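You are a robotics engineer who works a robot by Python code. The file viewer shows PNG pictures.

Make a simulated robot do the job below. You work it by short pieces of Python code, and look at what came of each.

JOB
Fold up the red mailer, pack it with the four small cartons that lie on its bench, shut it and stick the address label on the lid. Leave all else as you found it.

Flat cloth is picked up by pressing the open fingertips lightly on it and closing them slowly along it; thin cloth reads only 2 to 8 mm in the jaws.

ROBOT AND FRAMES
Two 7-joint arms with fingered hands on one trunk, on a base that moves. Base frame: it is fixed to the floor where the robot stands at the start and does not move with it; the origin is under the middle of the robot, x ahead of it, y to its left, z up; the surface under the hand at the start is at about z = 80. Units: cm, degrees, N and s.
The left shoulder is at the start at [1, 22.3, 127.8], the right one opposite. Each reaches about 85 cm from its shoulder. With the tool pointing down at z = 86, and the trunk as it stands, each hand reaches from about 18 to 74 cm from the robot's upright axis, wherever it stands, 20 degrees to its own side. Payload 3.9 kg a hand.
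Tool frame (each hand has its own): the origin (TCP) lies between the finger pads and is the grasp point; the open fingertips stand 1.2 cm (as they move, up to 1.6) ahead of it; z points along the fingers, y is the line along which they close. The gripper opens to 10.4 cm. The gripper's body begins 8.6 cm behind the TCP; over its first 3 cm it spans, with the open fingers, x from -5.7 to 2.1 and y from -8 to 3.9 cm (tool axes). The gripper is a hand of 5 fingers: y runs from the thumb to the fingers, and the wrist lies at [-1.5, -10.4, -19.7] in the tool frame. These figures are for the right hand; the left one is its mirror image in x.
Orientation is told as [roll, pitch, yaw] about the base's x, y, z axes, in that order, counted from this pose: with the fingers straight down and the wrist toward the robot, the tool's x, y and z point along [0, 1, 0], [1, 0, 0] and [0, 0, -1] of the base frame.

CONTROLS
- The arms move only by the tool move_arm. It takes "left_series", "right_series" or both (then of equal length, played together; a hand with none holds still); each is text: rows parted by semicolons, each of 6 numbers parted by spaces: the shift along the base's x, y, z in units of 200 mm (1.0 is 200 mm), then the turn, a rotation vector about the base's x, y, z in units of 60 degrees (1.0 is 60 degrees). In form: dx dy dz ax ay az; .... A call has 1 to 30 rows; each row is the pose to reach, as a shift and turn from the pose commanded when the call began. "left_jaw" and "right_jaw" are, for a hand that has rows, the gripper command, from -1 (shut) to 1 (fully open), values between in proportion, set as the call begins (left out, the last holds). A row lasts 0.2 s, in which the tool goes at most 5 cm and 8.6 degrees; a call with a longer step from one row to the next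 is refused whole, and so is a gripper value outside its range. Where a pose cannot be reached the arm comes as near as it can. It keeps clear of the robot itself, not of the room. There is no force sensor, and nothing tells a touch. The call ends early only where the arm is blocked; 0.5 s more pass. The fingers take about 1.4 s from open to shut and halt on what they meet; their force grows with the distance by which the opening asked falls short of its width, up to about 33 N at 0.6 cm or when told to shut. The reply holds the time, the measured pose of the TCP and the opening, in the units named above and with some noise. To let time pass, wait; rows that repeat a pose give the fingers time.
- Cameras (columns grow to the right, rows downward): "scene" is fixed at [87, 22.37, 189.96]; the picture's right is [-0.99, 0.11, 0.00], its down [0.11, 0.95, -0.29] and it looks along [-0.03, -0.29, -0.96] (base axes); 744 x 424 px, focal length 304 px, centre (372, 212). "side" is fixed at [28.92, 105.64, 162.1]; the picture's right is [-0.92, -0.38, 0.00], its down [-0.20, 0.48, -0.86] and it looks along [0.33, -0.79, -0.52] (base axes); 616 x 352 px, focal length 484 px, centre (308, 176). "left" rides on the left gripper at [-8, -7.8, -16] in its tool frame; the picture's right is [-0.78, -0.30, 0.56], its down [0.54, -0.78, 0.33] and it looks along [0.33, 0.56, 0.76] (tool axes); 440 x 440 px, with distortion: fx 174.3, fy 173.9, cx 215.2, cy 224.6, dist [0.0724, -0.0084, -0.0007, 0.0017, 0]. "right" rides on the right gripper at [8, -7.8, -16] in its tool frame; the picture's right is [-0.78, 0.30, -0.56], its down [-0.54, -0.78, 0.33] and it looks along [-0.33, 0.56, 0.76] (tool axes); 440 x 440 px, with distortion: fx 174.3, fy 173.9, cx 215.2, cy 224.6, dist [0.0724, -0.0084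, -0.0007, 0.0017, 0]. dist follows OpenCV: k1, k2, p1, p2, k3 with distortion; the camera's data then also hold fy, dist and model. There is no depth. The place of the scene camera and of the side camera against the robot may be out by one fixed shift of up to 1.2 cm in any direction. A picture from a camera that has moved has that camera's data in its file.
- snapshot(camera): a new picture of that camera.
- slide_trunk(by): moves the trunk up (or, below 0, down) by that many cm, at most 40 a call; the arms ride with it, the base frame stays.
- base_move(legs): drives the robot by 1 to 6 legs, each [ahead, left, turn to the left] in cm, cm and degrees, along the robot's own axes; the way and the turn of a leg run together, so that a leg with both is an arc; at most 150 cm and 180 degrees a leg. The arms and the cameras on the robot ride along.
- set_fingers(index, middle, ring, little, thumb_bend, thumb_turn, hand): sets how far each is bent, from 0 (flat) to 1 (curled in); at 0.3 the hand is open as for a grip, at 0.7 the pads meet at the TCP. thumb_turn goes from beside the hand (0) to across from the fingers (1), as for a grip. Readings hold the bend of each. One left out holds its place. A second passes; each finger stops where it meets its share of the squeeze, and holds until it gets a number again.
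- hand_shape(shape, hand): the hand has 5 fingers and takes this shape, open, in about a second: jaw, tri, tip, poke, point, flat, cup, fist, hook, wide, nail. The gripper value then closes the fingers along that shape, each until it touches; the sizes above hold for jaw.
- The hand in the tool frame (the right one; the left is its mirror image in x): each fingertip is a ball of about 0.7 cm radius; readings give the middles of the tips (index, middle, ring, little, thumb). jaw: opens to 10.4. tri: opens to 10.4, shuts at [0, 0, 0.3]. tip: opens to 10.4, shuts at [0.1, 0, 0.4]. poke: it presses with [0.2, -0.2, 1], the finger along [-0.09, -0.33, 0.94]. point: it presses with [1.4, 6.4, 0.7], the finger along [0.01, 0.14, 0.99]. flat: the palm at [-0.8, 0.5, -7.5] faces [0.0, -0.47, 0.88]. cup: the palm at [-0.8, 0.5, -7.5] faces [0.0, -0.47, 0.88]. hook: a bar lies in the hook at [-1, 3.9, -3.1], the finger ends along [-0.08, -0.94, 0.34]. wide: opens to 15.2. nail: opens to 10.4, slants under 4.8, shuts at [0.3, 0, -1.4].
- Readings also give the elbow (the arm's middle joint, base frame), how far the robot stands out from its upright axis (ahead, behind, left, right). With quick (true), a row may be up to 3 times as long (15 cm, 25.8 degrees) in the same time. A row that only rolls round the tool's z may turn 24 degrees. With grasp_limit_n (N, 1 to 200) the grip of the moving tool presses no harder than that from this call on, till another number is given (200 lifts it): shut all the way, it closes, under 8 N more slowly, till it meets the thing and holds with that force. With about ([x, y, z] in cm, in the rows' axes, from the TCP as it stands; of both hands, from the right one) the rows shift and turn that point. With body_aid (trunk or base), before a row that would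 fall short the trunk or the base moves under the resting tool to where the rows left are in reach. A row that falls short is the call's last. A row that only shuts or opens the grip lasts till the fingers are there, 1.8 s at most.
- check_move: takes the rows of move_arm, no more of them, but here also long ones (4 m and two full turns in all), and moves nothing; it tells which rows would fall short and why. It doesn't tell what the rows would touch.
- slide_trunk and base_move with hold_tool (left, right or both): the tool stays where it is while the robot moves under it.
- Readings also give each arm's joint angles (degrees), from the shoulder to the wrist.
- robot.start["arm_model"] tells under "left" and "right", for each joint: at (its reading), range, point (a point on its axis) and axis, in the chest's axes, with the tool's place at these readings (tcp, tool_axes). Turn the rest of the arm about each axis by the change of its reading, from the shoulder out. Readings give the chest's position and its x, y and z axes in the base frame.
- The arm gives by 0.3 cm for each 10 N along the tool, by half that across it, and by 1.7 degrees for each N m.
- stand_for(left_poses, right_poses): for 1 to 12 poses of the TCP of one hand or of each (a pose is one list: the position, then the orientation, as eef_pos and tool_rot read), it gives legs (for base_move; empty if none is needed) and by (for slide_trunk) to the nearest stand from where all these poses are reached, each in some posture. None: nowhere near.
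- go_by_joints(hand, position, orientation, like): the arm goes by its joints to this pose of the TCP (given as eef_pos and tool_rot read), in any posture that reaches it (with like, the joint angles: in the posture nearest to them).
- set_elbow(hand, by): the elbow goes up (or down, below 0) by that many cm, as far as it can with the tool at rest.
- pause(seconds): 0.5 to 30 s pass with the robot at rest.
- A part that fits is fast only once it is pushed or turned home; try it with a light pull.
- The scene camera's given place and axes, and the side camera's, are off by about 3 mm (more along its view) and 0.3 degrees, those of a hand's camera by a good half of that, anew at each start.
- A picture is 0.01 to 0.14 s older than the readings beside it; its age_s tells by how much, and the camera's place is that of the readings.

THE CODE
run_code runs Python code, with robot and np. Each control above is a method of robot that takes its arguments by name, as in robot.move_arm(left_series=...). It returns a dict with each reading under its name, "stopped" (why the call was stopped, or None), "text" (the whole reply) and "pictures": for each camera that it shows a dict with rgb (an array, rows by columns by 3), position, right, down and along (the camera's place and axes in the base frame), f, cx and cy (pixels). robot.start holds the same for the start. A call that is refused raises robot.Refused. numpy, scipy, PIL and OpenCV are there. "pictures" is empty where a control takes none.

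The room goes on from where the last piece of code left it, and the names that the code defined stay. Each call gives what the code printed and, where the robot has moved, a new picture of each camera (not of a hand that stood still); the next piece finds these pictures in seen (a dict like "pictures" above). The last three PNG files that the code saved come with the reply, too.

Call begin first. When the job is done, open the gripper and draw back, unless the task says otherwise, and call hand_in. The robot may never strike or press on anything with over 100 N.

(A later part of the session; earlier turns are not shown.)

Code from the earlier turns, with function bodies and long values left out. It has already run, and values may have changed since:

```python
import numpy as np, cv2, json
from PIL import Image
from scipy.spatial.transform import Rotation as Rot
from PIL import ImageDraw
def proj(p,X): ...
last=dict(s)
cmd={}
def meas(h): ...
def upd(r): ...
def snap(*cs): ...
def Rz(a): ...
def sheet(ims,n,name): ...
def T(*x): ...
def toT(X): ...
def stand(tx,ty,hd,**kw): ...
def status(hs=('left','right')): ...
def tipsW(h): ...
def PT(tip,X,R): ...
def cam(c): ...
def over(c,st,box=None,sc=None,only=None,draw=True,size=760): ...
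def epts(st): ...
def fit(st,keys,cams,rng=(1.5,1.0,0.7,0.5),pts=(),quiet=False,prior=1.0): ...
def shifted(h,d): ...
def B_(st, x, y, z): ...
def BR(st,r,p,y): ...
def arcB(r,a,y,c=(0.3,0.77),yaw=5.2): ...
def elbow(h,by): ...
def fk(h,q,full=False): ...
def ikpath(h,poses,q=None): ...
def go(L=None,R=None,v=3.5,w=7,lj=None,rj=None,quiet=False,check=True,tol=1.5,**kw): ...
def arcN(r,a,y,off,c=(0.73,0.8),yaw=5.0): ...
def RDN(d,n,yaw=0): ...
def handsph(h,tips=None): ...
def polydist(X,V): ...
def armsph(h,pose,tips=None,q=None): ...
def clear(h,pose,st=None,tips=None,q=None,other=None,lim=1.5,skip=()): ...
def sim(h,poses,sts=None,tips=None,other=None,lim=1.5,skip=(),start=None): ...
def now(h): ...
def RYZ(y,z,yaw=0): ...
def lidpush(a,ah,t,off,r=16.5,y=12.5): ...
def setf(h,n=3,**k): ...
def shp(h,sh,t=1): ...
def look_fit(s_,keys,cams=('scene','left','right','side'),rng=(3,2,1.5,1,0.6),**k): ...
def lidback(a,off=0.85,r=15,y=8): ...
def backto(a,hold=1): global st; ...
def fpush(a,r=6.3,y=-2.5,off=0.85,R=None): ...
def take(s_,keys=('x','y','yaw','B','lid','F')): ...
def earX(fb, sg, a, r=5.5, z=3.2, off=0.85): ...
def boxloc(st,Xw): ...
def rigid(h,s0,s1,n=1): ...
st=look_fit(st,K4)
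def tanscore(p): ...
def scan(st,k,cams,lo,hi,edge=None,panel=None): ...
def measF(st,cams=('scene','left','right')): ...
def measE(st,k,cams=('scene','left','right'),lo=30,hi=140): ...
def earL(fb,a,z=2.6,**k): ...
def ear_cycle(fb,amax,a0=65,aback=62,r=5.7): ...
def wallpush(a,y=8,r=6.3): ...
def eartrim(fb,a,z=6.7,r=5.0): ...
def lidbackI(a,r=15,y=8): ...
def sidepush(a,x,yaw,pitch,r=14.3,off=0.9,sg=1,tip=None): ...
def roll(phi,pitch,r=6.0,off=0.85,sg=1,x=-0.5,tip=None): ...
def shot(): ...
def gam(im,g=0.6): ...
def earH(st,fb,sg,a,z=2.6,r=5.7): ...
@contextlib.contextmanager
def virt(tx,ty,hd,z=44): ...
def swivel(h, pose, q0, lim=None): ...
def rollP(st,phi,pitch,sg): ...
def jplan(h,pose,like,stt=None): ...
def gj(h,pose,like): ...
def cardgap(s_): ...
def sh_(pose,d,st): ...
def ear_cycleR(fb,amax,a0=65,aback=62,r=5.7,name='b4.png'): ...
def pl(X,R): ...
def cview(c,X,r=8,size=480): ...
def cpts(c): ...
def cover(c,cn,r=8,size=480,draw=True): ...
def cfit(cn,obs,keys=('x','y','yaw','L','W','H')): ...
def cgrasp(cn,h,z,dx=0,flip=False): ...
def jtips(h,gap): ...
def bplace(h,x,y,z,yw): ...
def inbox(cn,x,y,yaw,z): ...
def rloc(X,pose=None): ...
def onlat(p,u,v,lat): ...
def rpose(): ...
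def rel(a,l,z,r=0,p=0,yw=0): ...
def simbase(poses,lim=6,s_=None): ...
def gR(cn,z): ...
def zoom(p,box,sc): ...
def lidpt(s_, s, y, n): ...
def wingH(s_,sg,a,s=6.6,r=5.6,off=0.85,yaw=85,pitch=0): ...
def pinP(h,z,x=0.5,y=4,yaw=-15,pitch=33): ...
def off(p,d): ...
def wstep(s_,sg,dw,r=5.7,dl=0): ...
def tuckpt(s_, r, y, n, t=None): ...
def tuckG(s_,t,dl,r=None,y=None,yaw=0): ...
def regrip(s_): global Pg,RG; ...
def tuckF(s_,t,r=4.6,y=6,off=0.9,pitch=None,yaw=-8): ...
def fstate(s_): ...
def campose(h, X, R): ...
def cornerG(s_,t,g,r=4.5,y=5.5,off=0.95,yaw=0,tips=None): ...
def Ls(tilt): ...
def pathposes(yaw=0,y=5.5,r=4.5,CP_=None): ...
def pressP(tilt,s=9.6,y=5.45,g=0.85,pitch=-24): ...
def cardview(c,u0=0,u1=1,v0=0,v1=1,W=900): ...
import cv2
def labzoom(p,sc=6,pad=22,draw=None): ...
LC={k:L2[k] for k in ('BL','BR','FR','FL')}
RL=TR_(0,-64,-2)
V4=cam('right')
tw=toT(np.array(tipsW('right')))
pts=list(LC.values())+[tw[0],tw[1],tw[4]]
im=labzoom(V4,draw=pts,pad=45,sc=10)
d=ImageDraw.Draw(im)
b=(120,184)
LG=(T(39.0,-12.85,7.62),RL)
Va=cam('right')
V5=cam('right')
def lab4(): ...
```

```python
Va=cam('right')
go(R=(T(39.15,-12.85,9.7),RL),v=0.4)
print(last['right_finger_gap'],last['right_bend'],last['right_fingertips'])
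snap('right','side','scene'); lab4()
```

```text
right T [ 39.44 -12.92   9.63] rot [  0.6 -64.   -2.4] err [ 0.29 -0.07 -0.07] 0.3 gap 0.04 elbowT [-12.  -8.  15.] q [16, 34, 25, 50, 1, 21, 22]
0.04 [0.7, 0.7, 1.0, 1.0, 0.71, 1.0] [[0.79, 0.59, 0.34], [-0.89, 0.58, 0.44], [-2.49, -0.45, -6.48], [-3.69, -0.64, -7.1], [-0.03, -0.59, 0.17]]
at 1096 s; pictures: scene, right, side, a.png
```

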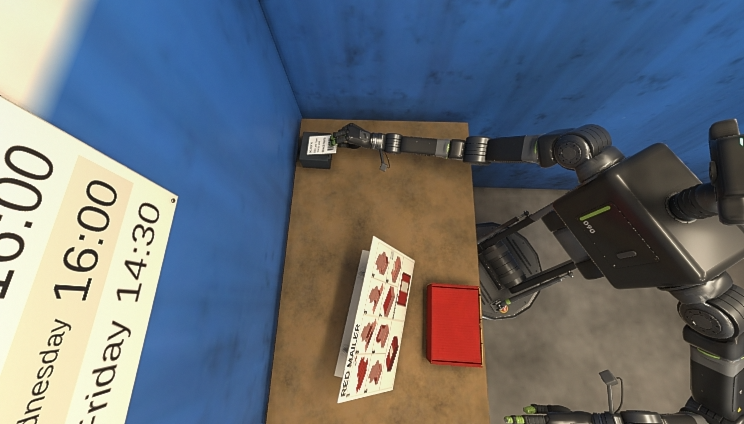

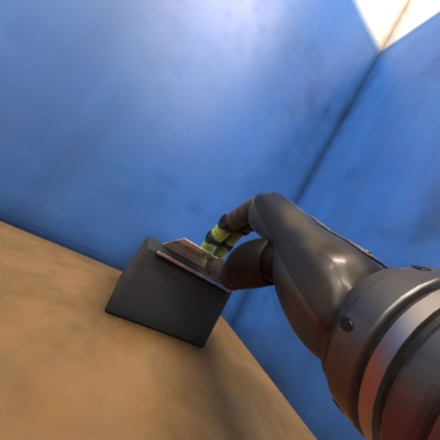

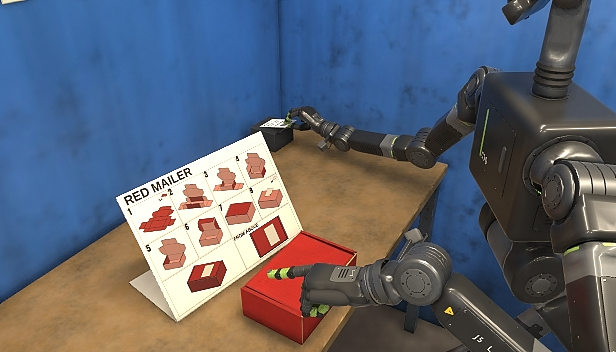

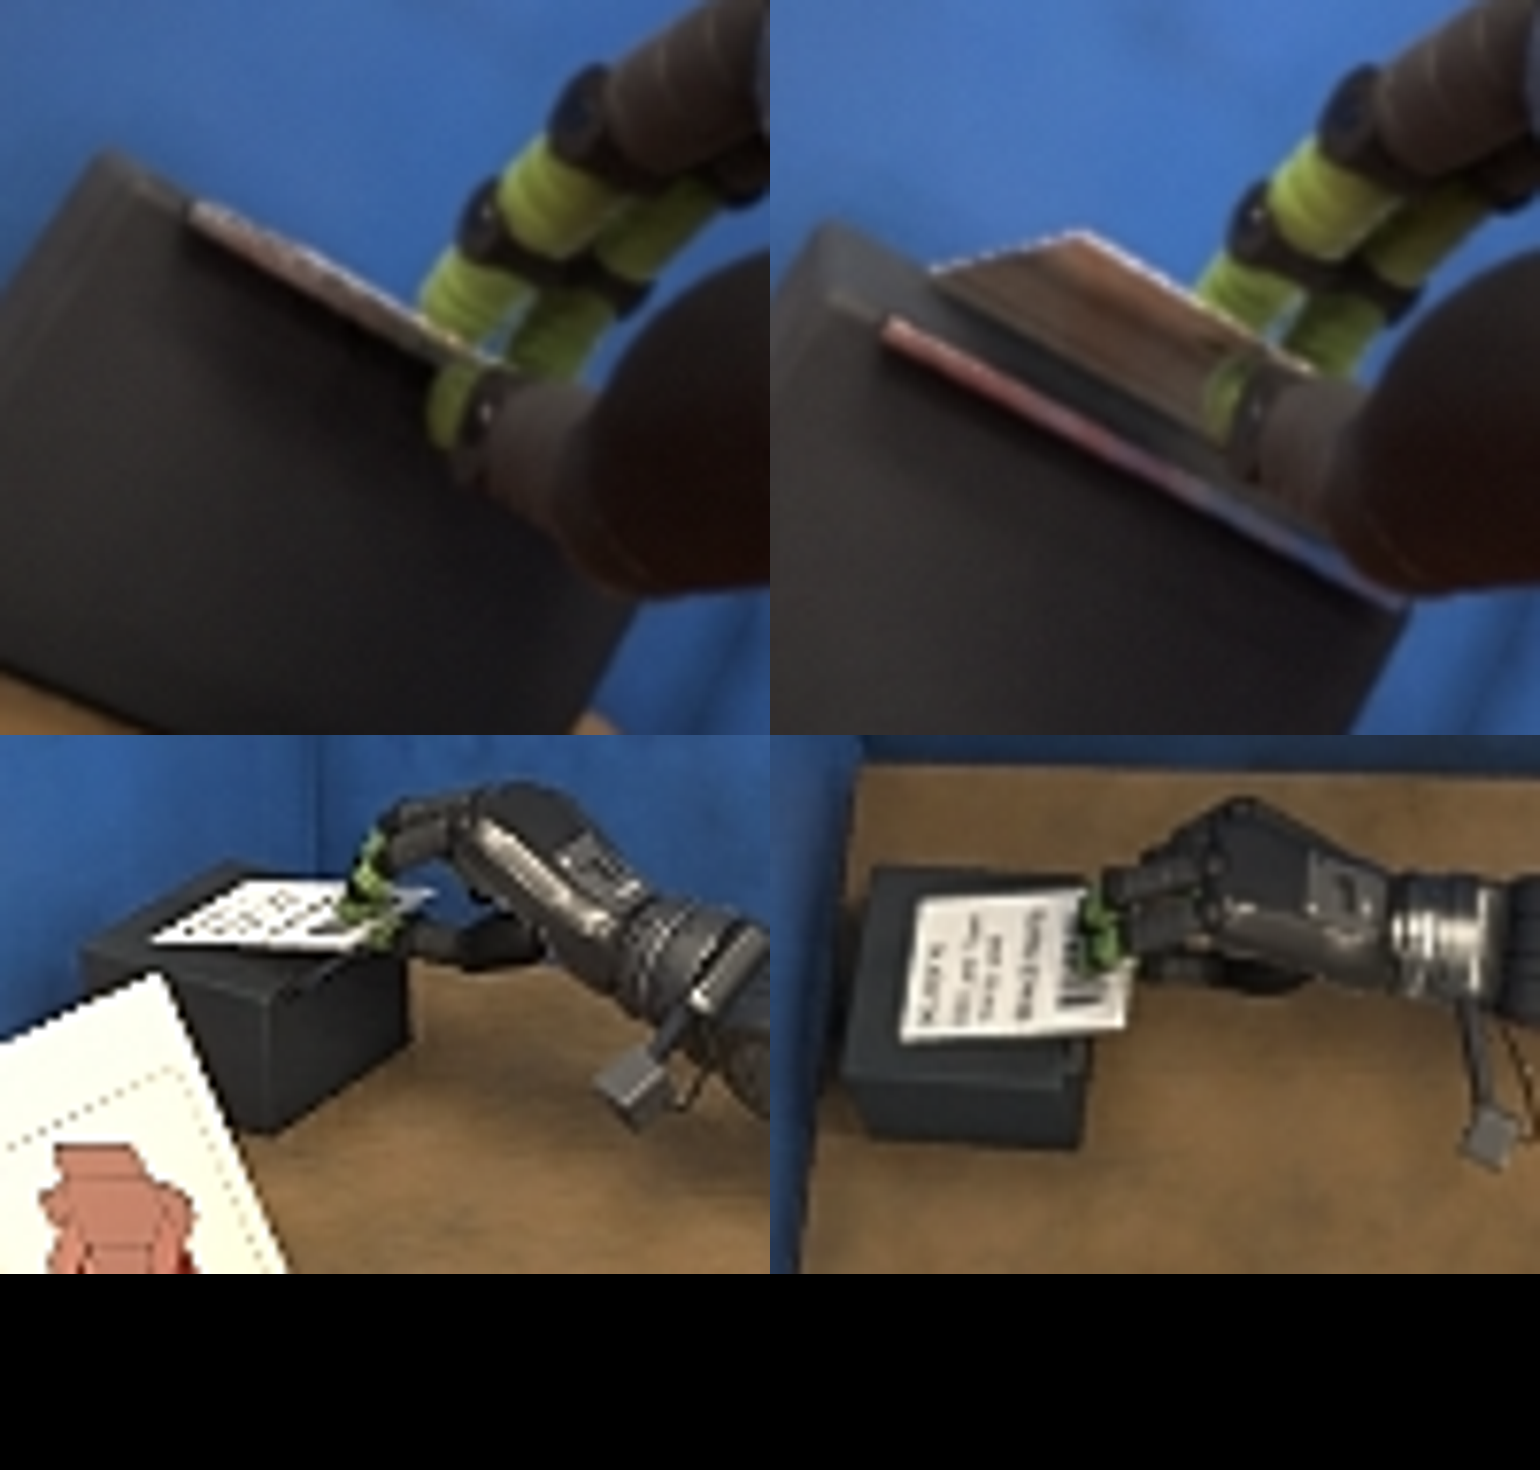

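```python
Va=cam('right')
go(R=[(T(39.7,-12.87,11.3),RL),(T(40.1,-12.9,12.6),RL),(T(40.1,-12.9,14.5),RL)],v=0.5)
print(last['right_finger_gap'],last['right_bend'],last['right_fingertips'])
snap('right','side','scene'); lab4()
```

```text
right T [ 40.3  -13.04  14.45] rot [  0.6 -64.   -2.4] err [ 0.2  -0.14 -0.05] 0.3 gap 0.03 elbowT [-12.  -9.  16.] q [15, 37, 25, 58, 2, 13, 24]
0.03 [0.7, 0.7, 1.0, 1.0, 0.71, 1.0] [[0.79, 0.59, 0.34], [-0.92, 0.59, 0.3], [-2.49, -0.45, -6.48], [-3.69, -0.64, -7.1], [-0.02, -0.43, 0.25]]
at 1098 s; pictures: scene, right, side, a.png
```

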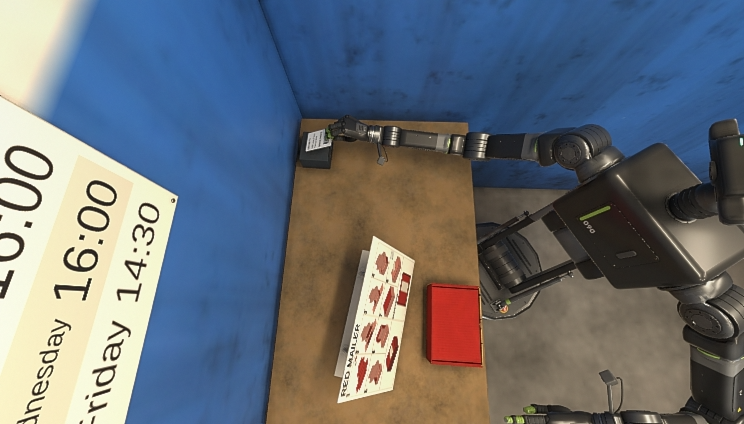

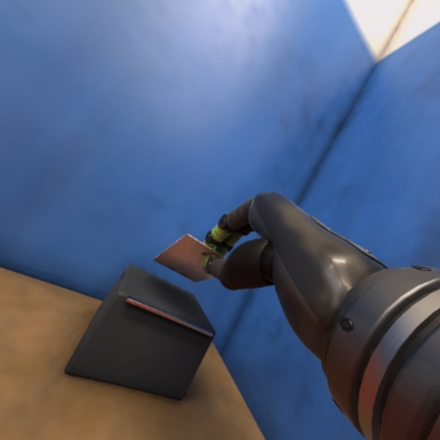

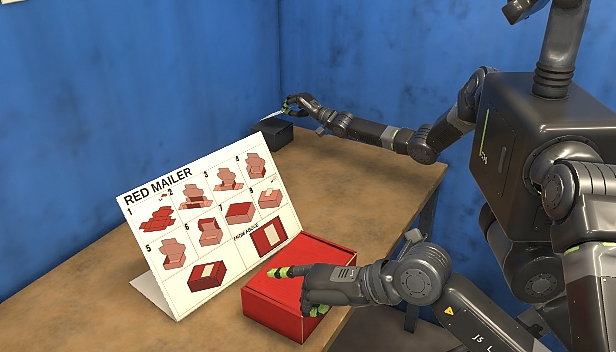

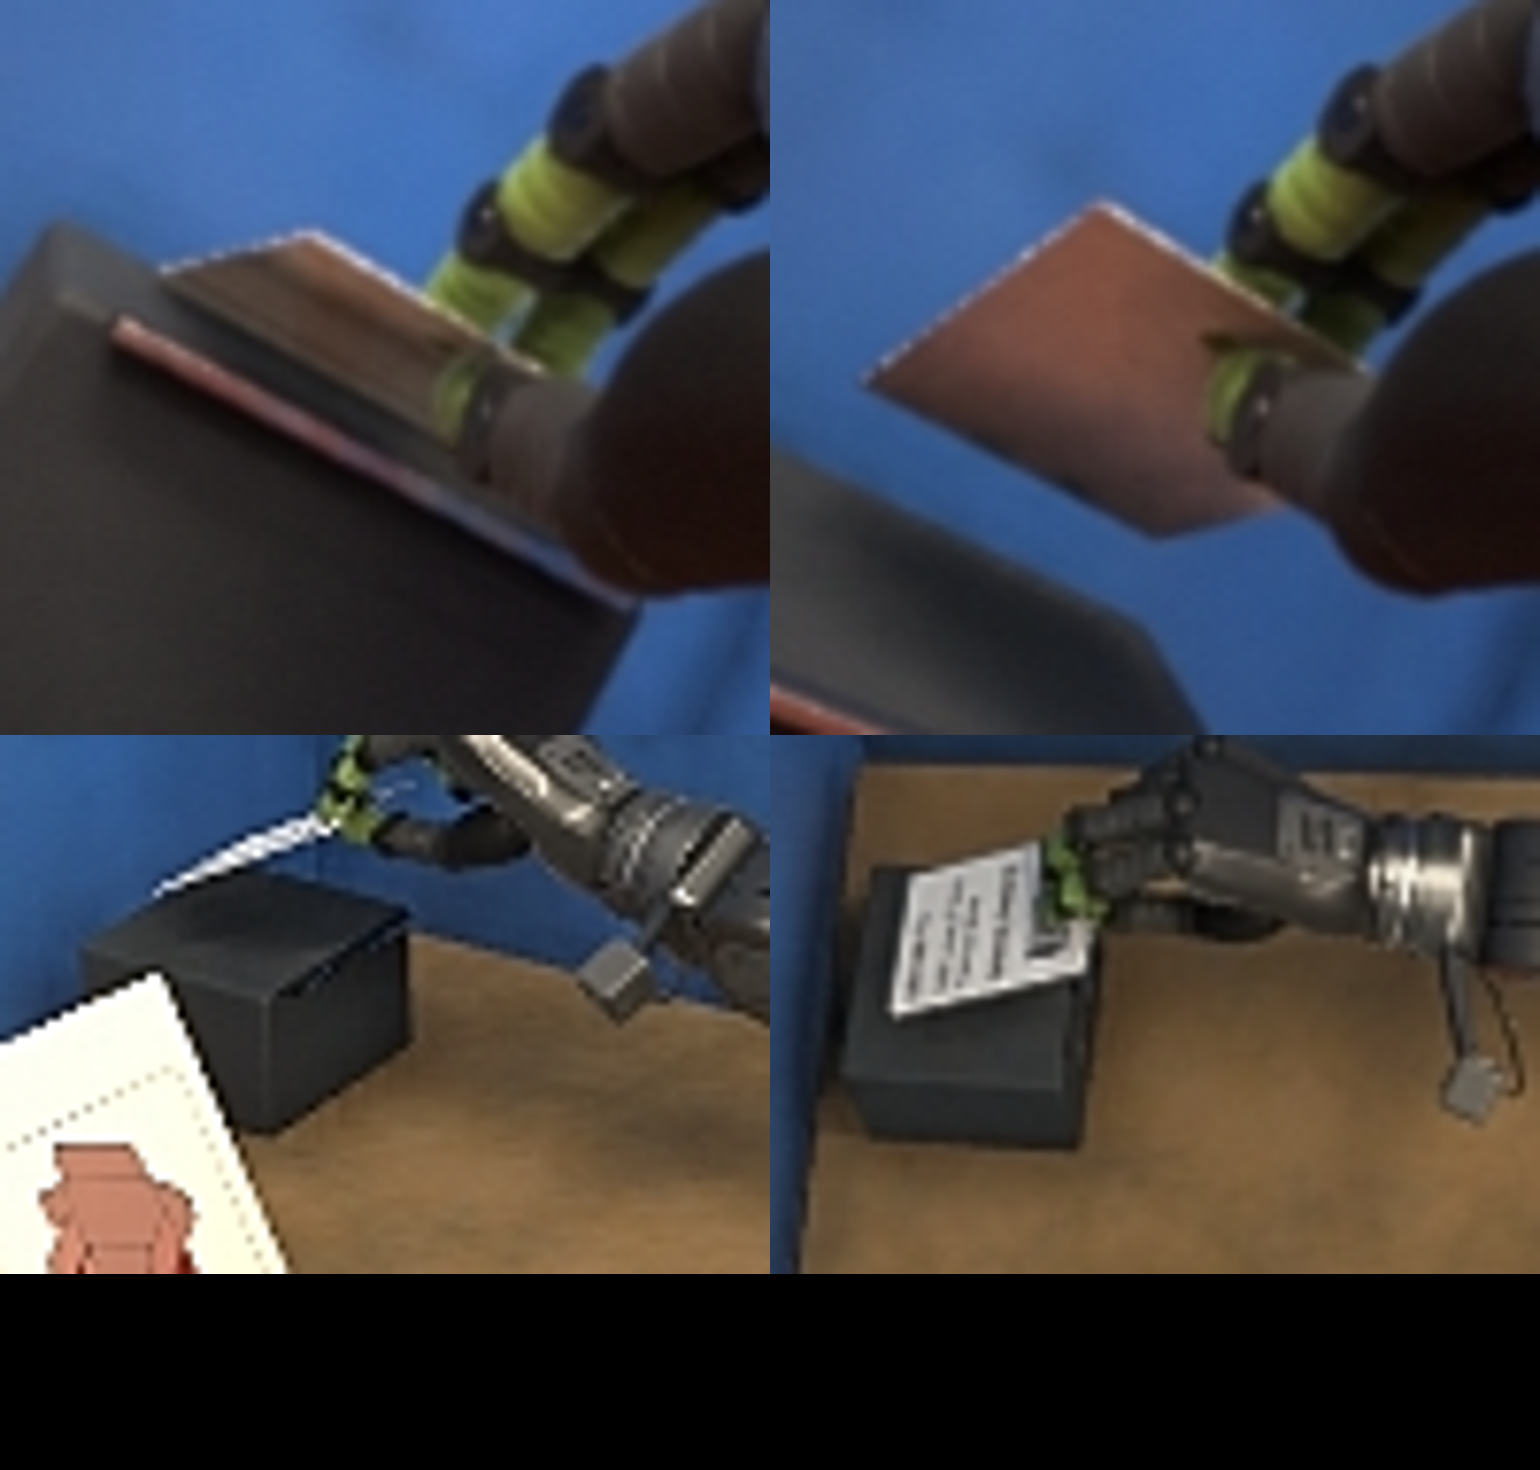

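```python
Va=cam('right')
go(R=(T(37,-12,19),RL),v=1.2)
simbase([(-68,36,30)],lim=8)
stand(-68,36,30); status()
print(last['right_finger_gap'],last['right_bend'],last['right_fingertips'])
snap('right','side','scene')
sheet([zoom(Va,(140,205,250,310),7),zoom(cam('right'),(140,205,250,310),7)],2,'a.png')
```

```text
right T [ 37.19 -12.    18.99] rot [  0.6 -63.8  -2.5] err [ 0.19 -0.   -0.01] 0.3 gap 0.03 elbowT [-15. -10.  15.] q [7, 36, 29, 76, 3, 1, 25]
-50 27 30 []
-59 32 30 []
-68 36 30 []
stop None robot at T [-68.29  35.96] 29.6 out [52.7, 35.5, 57.9, 72.6]
left T [-44.09  82.38  21.05] rot [  0.1 -20.    9.9] err [0. 0. 0.] 0.0 gap 4.81 elbowT [-88.  82.  23.] q [7, 57, 1, 130, 52, -61, 17]
right T [10.58  1.21 19.05] rot [  0.6 -63.9  -2.5] err [0. 0. 0.] 0.0 gap 0.03 elbowT [-42.   3.  15.] q [7, 36, 29, 76, 3, 1, 25]
0.03 [0.7, 0.7, 1.0, 1.0, 0.71, 1.0] [[0.79, 0.59, 0.34], [-0.92, 0.59, 0.3], [-2.49, -0.45, -6.48], [-3.69, -0.64, -7.1], [-0.02, -0.43, 0.25]]
at 1102 s; pictures: scene, right, left, side, a.png
```

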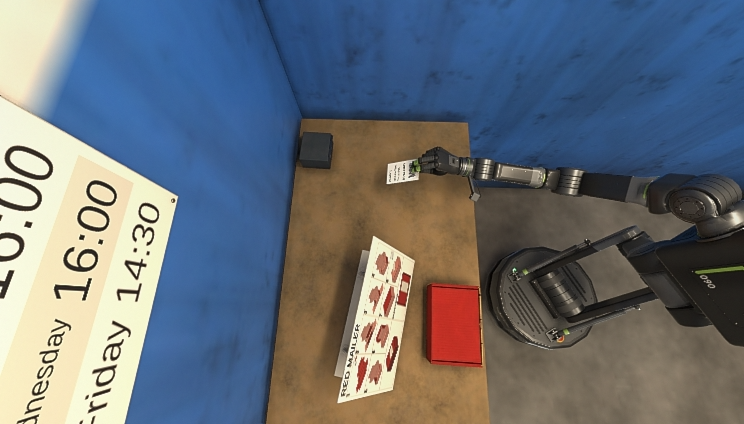

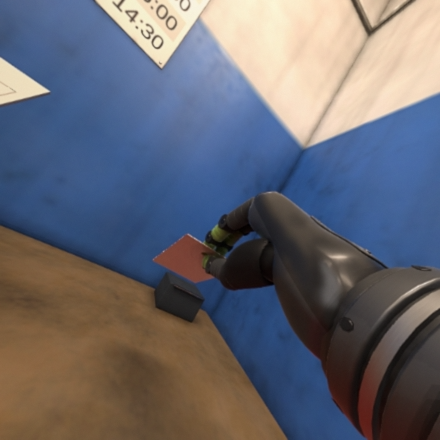

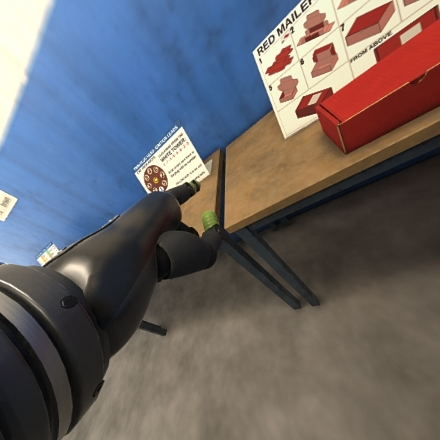

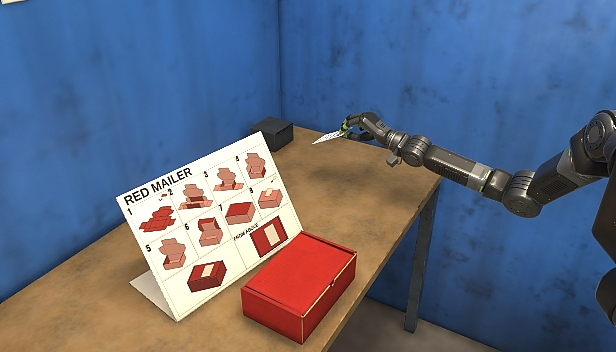

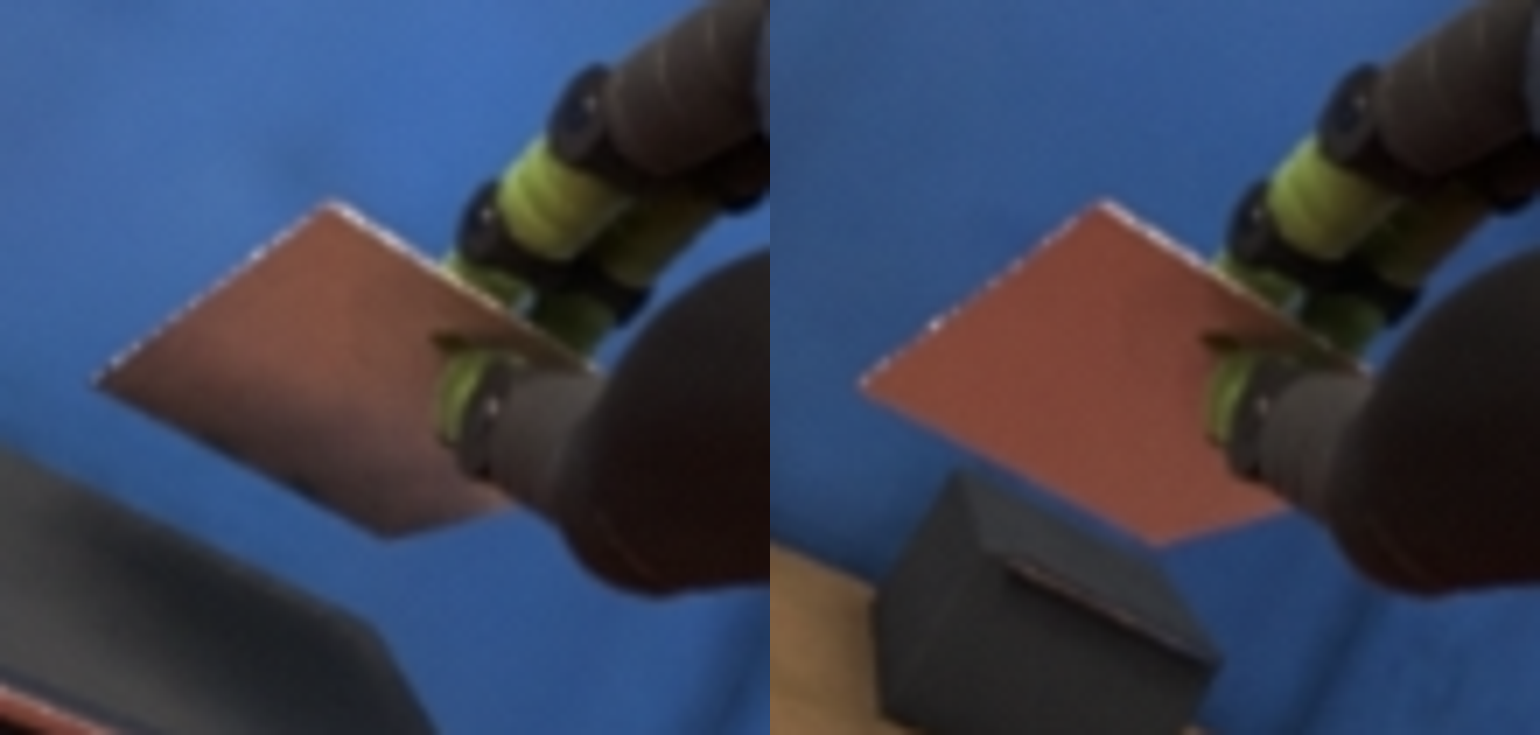

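```python
shp('left','poke')
PK=np.array(last['left_fingertips'])[0]
RPl=(B_(st,-4.3,-1.9,10.3),BR(st,0,-58,0)); RPh=(B_(st,-4.3,-1.9,19),BR(st,0,-64,0))
for S in [(-58,68,-10,41),(-60,66,0,41),(-62,62,10,41),(-56,72,-15,41),(-60,70,-5,41),(-56,70,-20,41)]:
    with virt(*S):
        out=[]
        for ps in (RPh,RPl):
            q,pts,e=ikpath('right',[ps]*8,[0,30,10,105,0,-15,20])[-1]; out.append('R %s e%.2f el %s'%(q.round(),e,pts[3].round()))
        for yw in (-50,-70):
            ps=PT(PK,B_(st,5,-1.9,9.1),BR(st,0,-10,yw)); q,pts,e=ikpath('left',[ps]*8,last['left_joint angles'])[-1]; out.append('L%d %s e%.2f'%(yw,q.round(),e))
        print(S,' | '.join(out))
```

```text
left poke [0.71, 0.93, 0.95, 0.96, 1.0, 1.0] [[-0.13, 0.12, 0.3], [0.91, -0.37, -4.73], [2.56, -0.77, -5.6], [3.67, -0.88, -6.15], [-0.66, -0.31, -4.08]]
(-58, 68, -10, 41) R [  1.   1. -11. 112. -13. -12.  13.] e0.00 el [-58.  46.   8.] | R [ -1.  -1. -10. 102. -14.  -6.  13.] e0.00 el [-60.  46.   8.] | L-50 [ 69.   1. -76.  50.  59. -40.   9.] e0.00 | L-70 [ 73.  -4. -78.  32.  99. -42. -41.] e0.00
(-60, 66, 0, 41) R [ -2.  -3.  -3. 115. -17. -13.  13.] e0.00 el [-58.  45.   8.] | R [ -4.  -4.  -1. 105. -18.  -6.  13.] e0.00 el [-60.  46.   8.] | L-50 [ 71. -22. -59.  16.  69. -38. -27.] e0.00 | L-70 [ 67.  10. -91.  74.  97. -33. -21.] e0.20
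(-62, 62, 10, 41) R [ -4.  -9.   4. 117. -23. -12.  13.] e0.00 el [-58.  45.   9.] | R [ -6. -12.   7. 107. -24.  -5.  13.] e0.00 el [-60.  46.   9.] | L-50 [ -66.  -23. -147.    2. -164. -115.  172.] e5.95 | L-70 [ -66.  -23. -147.    2. -164. -115.  172.] e5.96
(-56, 72, -15, 41) R [  3.   7. -14. 111.  -7. -12.  15.] e0.00 el [-58.  46.   9.] | R [  0.   7. -14. 102.  -8.  -6.  15.] e0.00 el [-60.  47.   8.] | L-50 [ 69.   3. -78.  55.  52. -41.  21.] e0.00 | L-70 [ 72.   1. -80.  42.  90. -39. -26.] e0.00
(-60, 70, -5, 41) R [  2.   4.  -5. 112. -12. -12.  15.] e0.00 el [-58.  46.   8.] | R [ -1.   2.  -4. 102. -12.  -6.  15.] e0.00 el [-60.  46.   8.] | L-50 [ 73. -23. -53.   7.  65. -36. -28.] e0.09 | L-70 [ 74.  -6. -82.  35. 110. -45. -42.] e1.08
(-56, 70, -20, 41) R [  6.   4. -20. 108.  -9. -12.  14.] e0.00 el [-58.  46.   9.] | R [  3.   3. -19.  99. -10.  -6.  13.] e0.00 el [-60.  47.   8.] | L-50 [ 71.  15. -84.  67.  50. -41.  31.] e0.00 | L-70 [ 73.  15. -83.  57.  86. -36. -16.] e0.00
at 1105 s; pictures: scene, left, side
```

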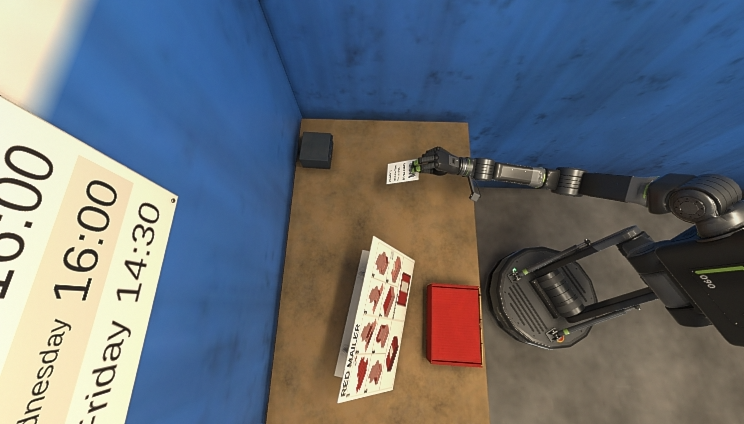

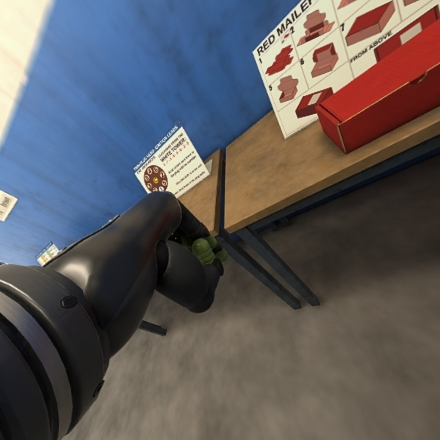

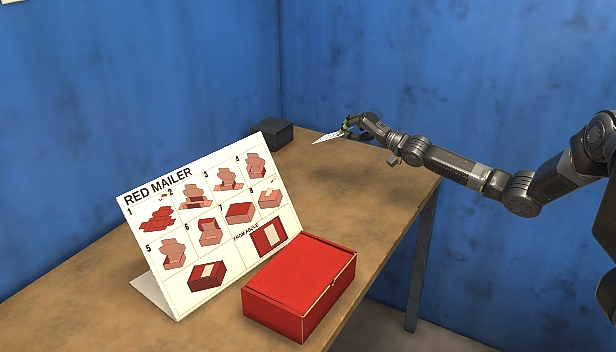

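```python
RP=[rel(47,-52,21,0,-64,-17),rel(51,-30,21,0,-64,0),rel(52.4,-7,20,0,-64,16.4)]
sim('right',RP,st,other=now('left'),lim=8)
go(R=RP,v=2.5,w=4)
print(last['right_finger_gap'])
simbase([(-68,36,-18),(-55,70,-18)],lim=8)
```

```text
0 q [-13, 29, 28, 109, 6, -7, 27] e0.00 el [-52.   1.  13.] 
1 q [-6, 20, 6, 120, 0, -13, 21] e0.00 el [-52.   7.  10.] 
2 q [3, 5, -18, 115, -9, -15, 14] e0.00 el [-52.  17.   8.] 
  elbow y 10.6 pred 10.8;right T [-19.28  55.79  20.13] rot [ -0.5 -63.9  46.3] err [-0.01  0.03  0.13] 0.3 gap 0.03 elbowT [-52.  17.   8.] q [2, 4, -17, 116, -8, -15, 11]
0.03
-68 36 14 []
-68 36 -2 []
-68 36 -18 []
-64 47 -18 []
-59 58 -18 []
-55 70 -18 []
at 1111 s; pictures: scene, right, side
```

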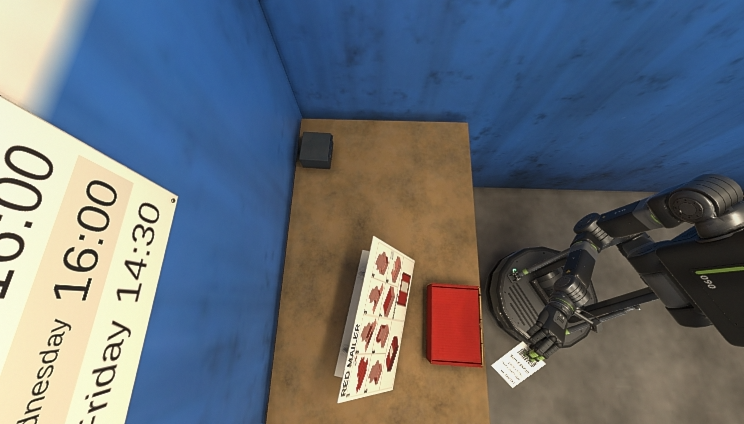

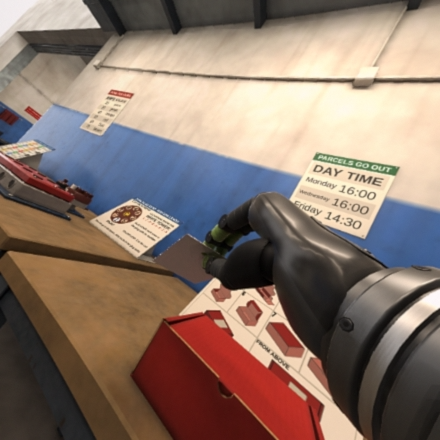

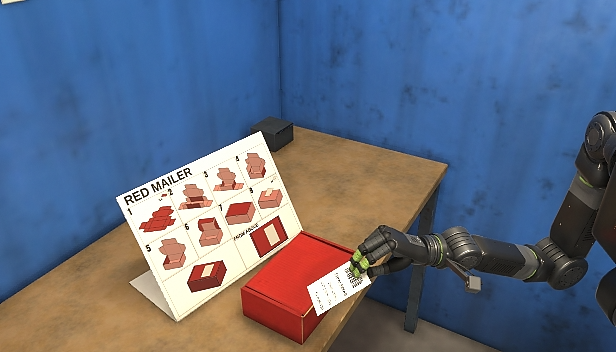

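```python
snap('right','side','scene'); W1={c:cam(c) for c in ('right','side','scene')}; H1=meas('right')
x,y,h=rpose(); stand(x,y,-18); stand(-55,70,-18); status()
snap('right','side','scene','left'); W2={c:cam(c) for c in ('right','side','scene','left')}; H2=meas('right')
s2=fit(dict(st),['x','y','yaw'],['scene','side','left','right'],rng=(2,1.5,1,0.6))
```

```text
stop None robot at T [-68.04  36.44] -17.4 out [53.8, 35.5, 58.0, 30.0]
stop None robot at T [-55.12  70.07] -18.3 out [53.8, 35.5, 58.0, 30.0]
left T [-4.88 83.33 21.03] rot [  0.  -20.1 -37.9] err [0. 0. 0.] 0.0 gap 0.02 elbowT [-34. 116.  23.] q [7, 57, 1, 130, 52, -61, 17]
right T [-7.91 47.05 20.04] rot [ -0.4 -63.9  -1.5] err [0. 0. 0.] 0.0 gap 0.03 elbowT [-58.  46.   8.] q [2, 4, -17, 116, -8, -15, 11]
fit n [207, 259, 220, 92] rms 0.89 x=-2.8(0.0) y=48.9(0.0) yaw=-1.7(0.2)
at 1117 s; pictures: scene, right, left, side
```

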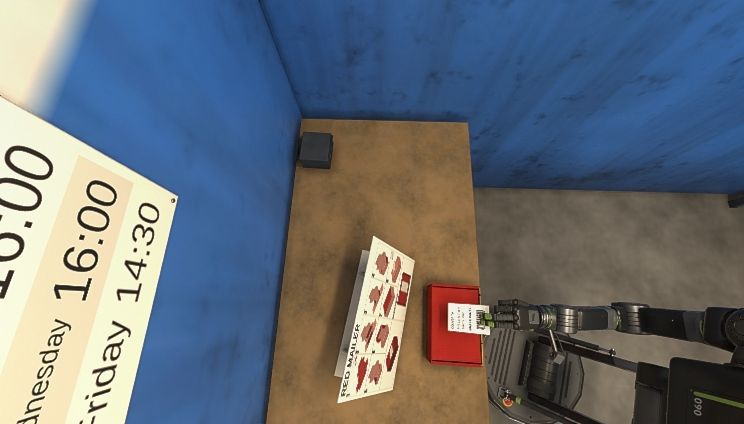

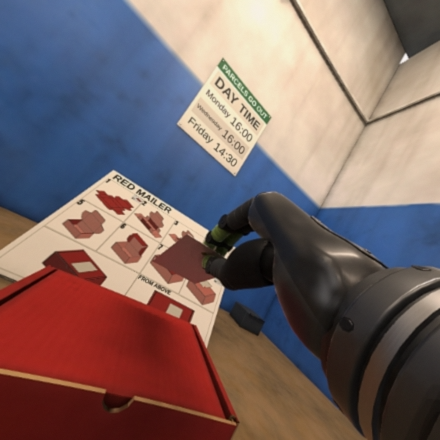

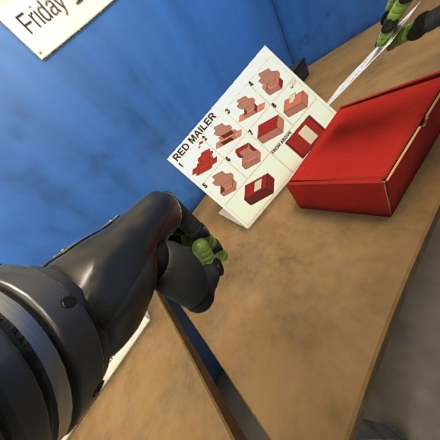

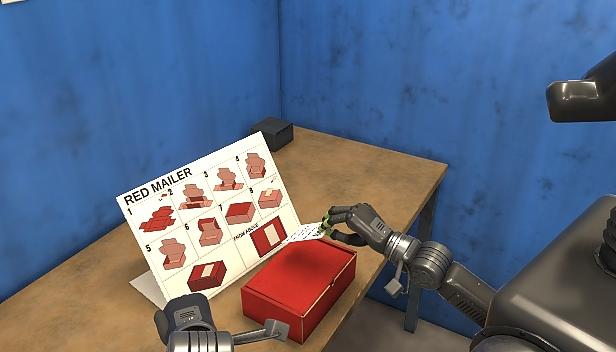

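```python
from scipy.optimize import least_squares
LW,LL=7.65,11.5
def labtool(pr):  # near-edge centre (3), rotvec deg (3) in tool frame; label long axis = tool z, normal = tool y
    Q=Rot.from_rotvec(np.radians(pr[3:6])).as_matrix()
    return np.array([[LW/2,0,LL],[-LW/2,0,LL],[-LW/2,0,0],[LW/2,0,0]])@Q.T+pr[:3]   # BL BR FR FL
def res(pr):
    C=labtool(pr); Hc=H2; Xw=Hc[0]+C@Hc[1].T; uv=proj(W2['right'],Xw)
    ob=np.array([[90,381],[388,542],[330,198]])/7+[140,205]
    Q=Rot.from_rotvec(np.radians(pr[3:6])).as_matrix()
    return np.r_[(uv[[0,1,3]]-ob).ravel(), 5*(Q[:,1]@(np.array([0,0.15,0.3])-pr[:3]))]
r=least_squares(res,[0,0,-1.2,0,0,0]); PL=r.x; print(PL.round(2),r.fun.round(2))
def labov(p,Cw,sc=8,pad=12,draw=True):
    uv=proj(p,Cw); b=(max(0,int(uv[:,0].min()-pad)),max(0,int(uv[:,1].min()-pad)),int(uv[:,0].max()+pad),int(uv[:,1].max()+pad))
    sc=min(sc,int(640/max(b[2]-b[0],b[3]-b[1]))); im=zoom(p,b,sc); d=ImageDraw.Draw(im); d.text((3,3),str(b)+' sc %d'%sc,fill=(255,255,0))
    if draw:
        for u,v in uv: x,y=(u-b[0])*sc,(v-b[1])*sc; d.line([x-6,y,x+6,y],fill=(0,200,255)); d.line([x,y-6,x,y+6],fill=(0,200,255))
    return im
def labW(Hc,pr=None): return Hc[0]+labtool(PL if pr is None else pr)@Hc[1].T
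sheet([labov(W1[c],labW(H1)) for c in ('scene','side')]+[labov(W2[c],labW(H2)) for c in ('scene','side','left','right')],3,'a.png')
print([boxloc(st,x).round(2) for x in labW(H2)])
```

```text
[ 0.15  0.21 -1.14  2.16 -1.18  1.25] [-0.03 -0.02  0.03  0.02 -0.    0.01 -0.02]
[array([ 4.47,  1.65, 15.31]), array([ 4.22, -5.99, 15.26]), array([-5.91, -5.7 , 20.7 ]), array([-5.66,  1.95, 20.76])]
at 1117 s; pictures: a.png
```

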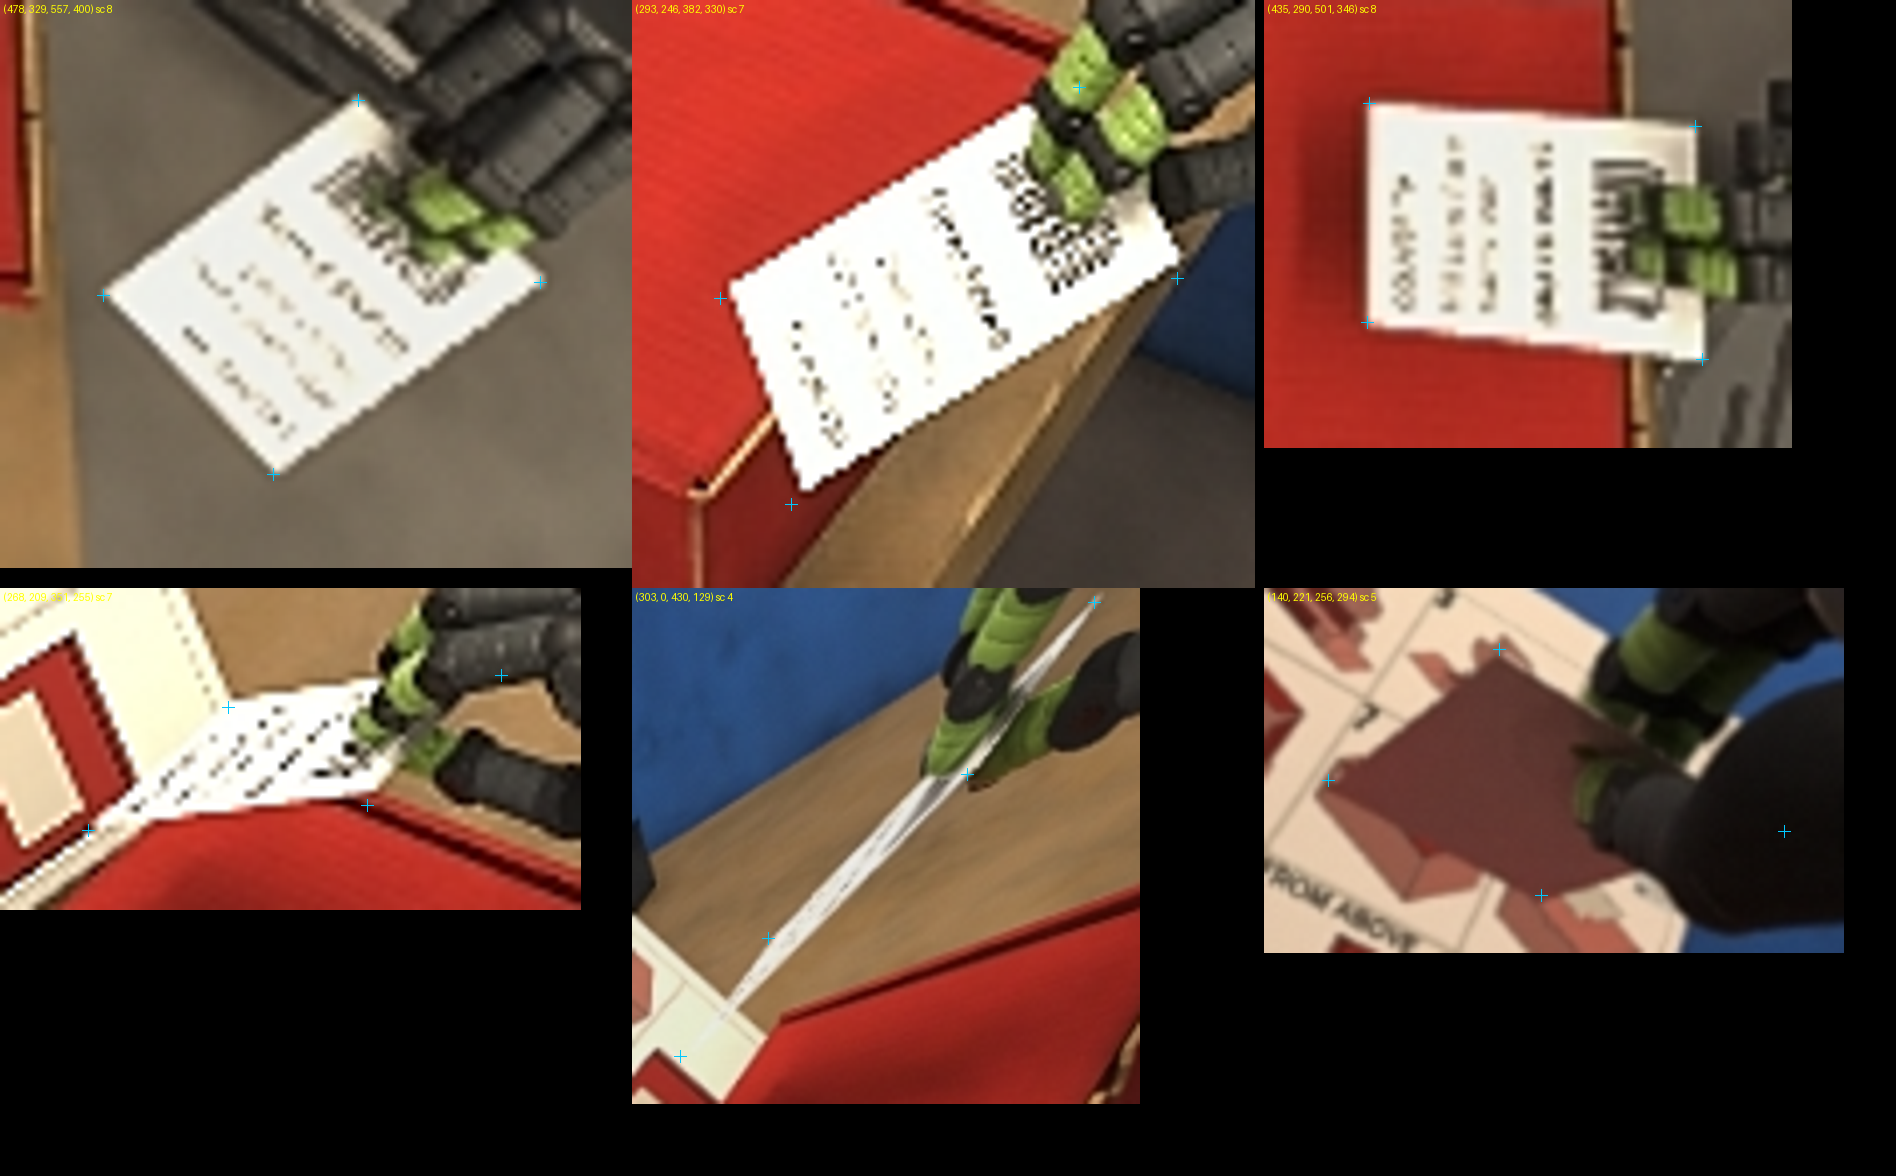

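```python
st.update(x=-2.9,y=48.92,yaw=-1.7)
RH=BR(st,0,-62,1.8)
Ct=labtool(PL); farT=(Ct[0]+Ct[1])/2
p1=PT(farT,B_(st,5.85,-1.9,9.5),RH)
print([boxloc(st,x).round(2) for x in labW(p1)])
go(R=[(p1[0]+[0,0,2.5],RH),p1],v=1.2,w=2)
snap('right','side','scene','left'); Hc=meas('right')
print([boxloc(st,x).round(2) for x in labW(Hc)])
def prof(c,y=-1.9,xr=(-22,9),zr=(5,21),sc=30):
    p=cam(c); W=int((xr[1]-xr[0])*sc); Hh=int((zr[1]-zr[0])*sc); u,v=np.meshgrid(np.linspace(xr[1],xr[0],W),np.linspace(zr[1],zr[0],Hh))
    X=np.stack([u,np.full_like(u,y),v],-1).reshape(-1,3)@Rz(st['yaw']).T+[st['x'],st['y'],0]
    uv=(proj(p,T(X))-0.5).reshape(Hh,W,2).astype(np.float32); im=Image.fromarray(cv2.remap(p['rgb'],uv[...,0],uv[...,1],cv2.INTER_CUBIC)); d=ImageDraw.Draw(im,'RGBA')
    for z in range(zr[0],zr[1]): d.line([0,(zr[1]-z)*sc,W,(zr[1]-z)*sc],fill=(0,255,255,60)); d.text((0,(zr[1]-z)*sc),str(z),fill=(255,255,0))
    for x in range(xr[0],xr[1],2): d.line([(xr[1]-x)*sc,0,(xr[1]-x)*sc,Hh],fill=(0,255,255,60)); d.text(((xr[1]-x)*sc,0),str(x),fill=(255,255,0))
    print(c,'camera at',boxloc(st,p['position']).round(1)); return im
sheet([prof('left'),prof('side'),over('scene',st,size=480,only=['lid']),zoom(cam('right'),(60,190,300,350),3)],2,'a.png')
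```

```text
[array([5.84, 1.92, 9.53]), array([ 5.86, -5.72,  9.47]), array([-4.08, -5.81, 15.24]), array([-4.1 ,  1.84, 15.31])]
right T [-6.15 46.87 14.58] rot [  0.  -62.1   0.1] err [-0.   -0.04  0.02] 0.1 gap 0.03 elbowT [-58.  45.   8.] q [3, 6, -18, 106, -6, -7, 12]
[array([5.85, 1.88, 9.57]), array([ 5.87, -5.77,  9.5 ]), array([-4.08, -5.85, 15.26]), array([-4.11,  1.8 , 15.33])]
left camera at [-17.9  35.2  33.4]
side camera at [-44.3  68.6  82.1]
at 1118 s; pictures: scene, right, side, a.png
```

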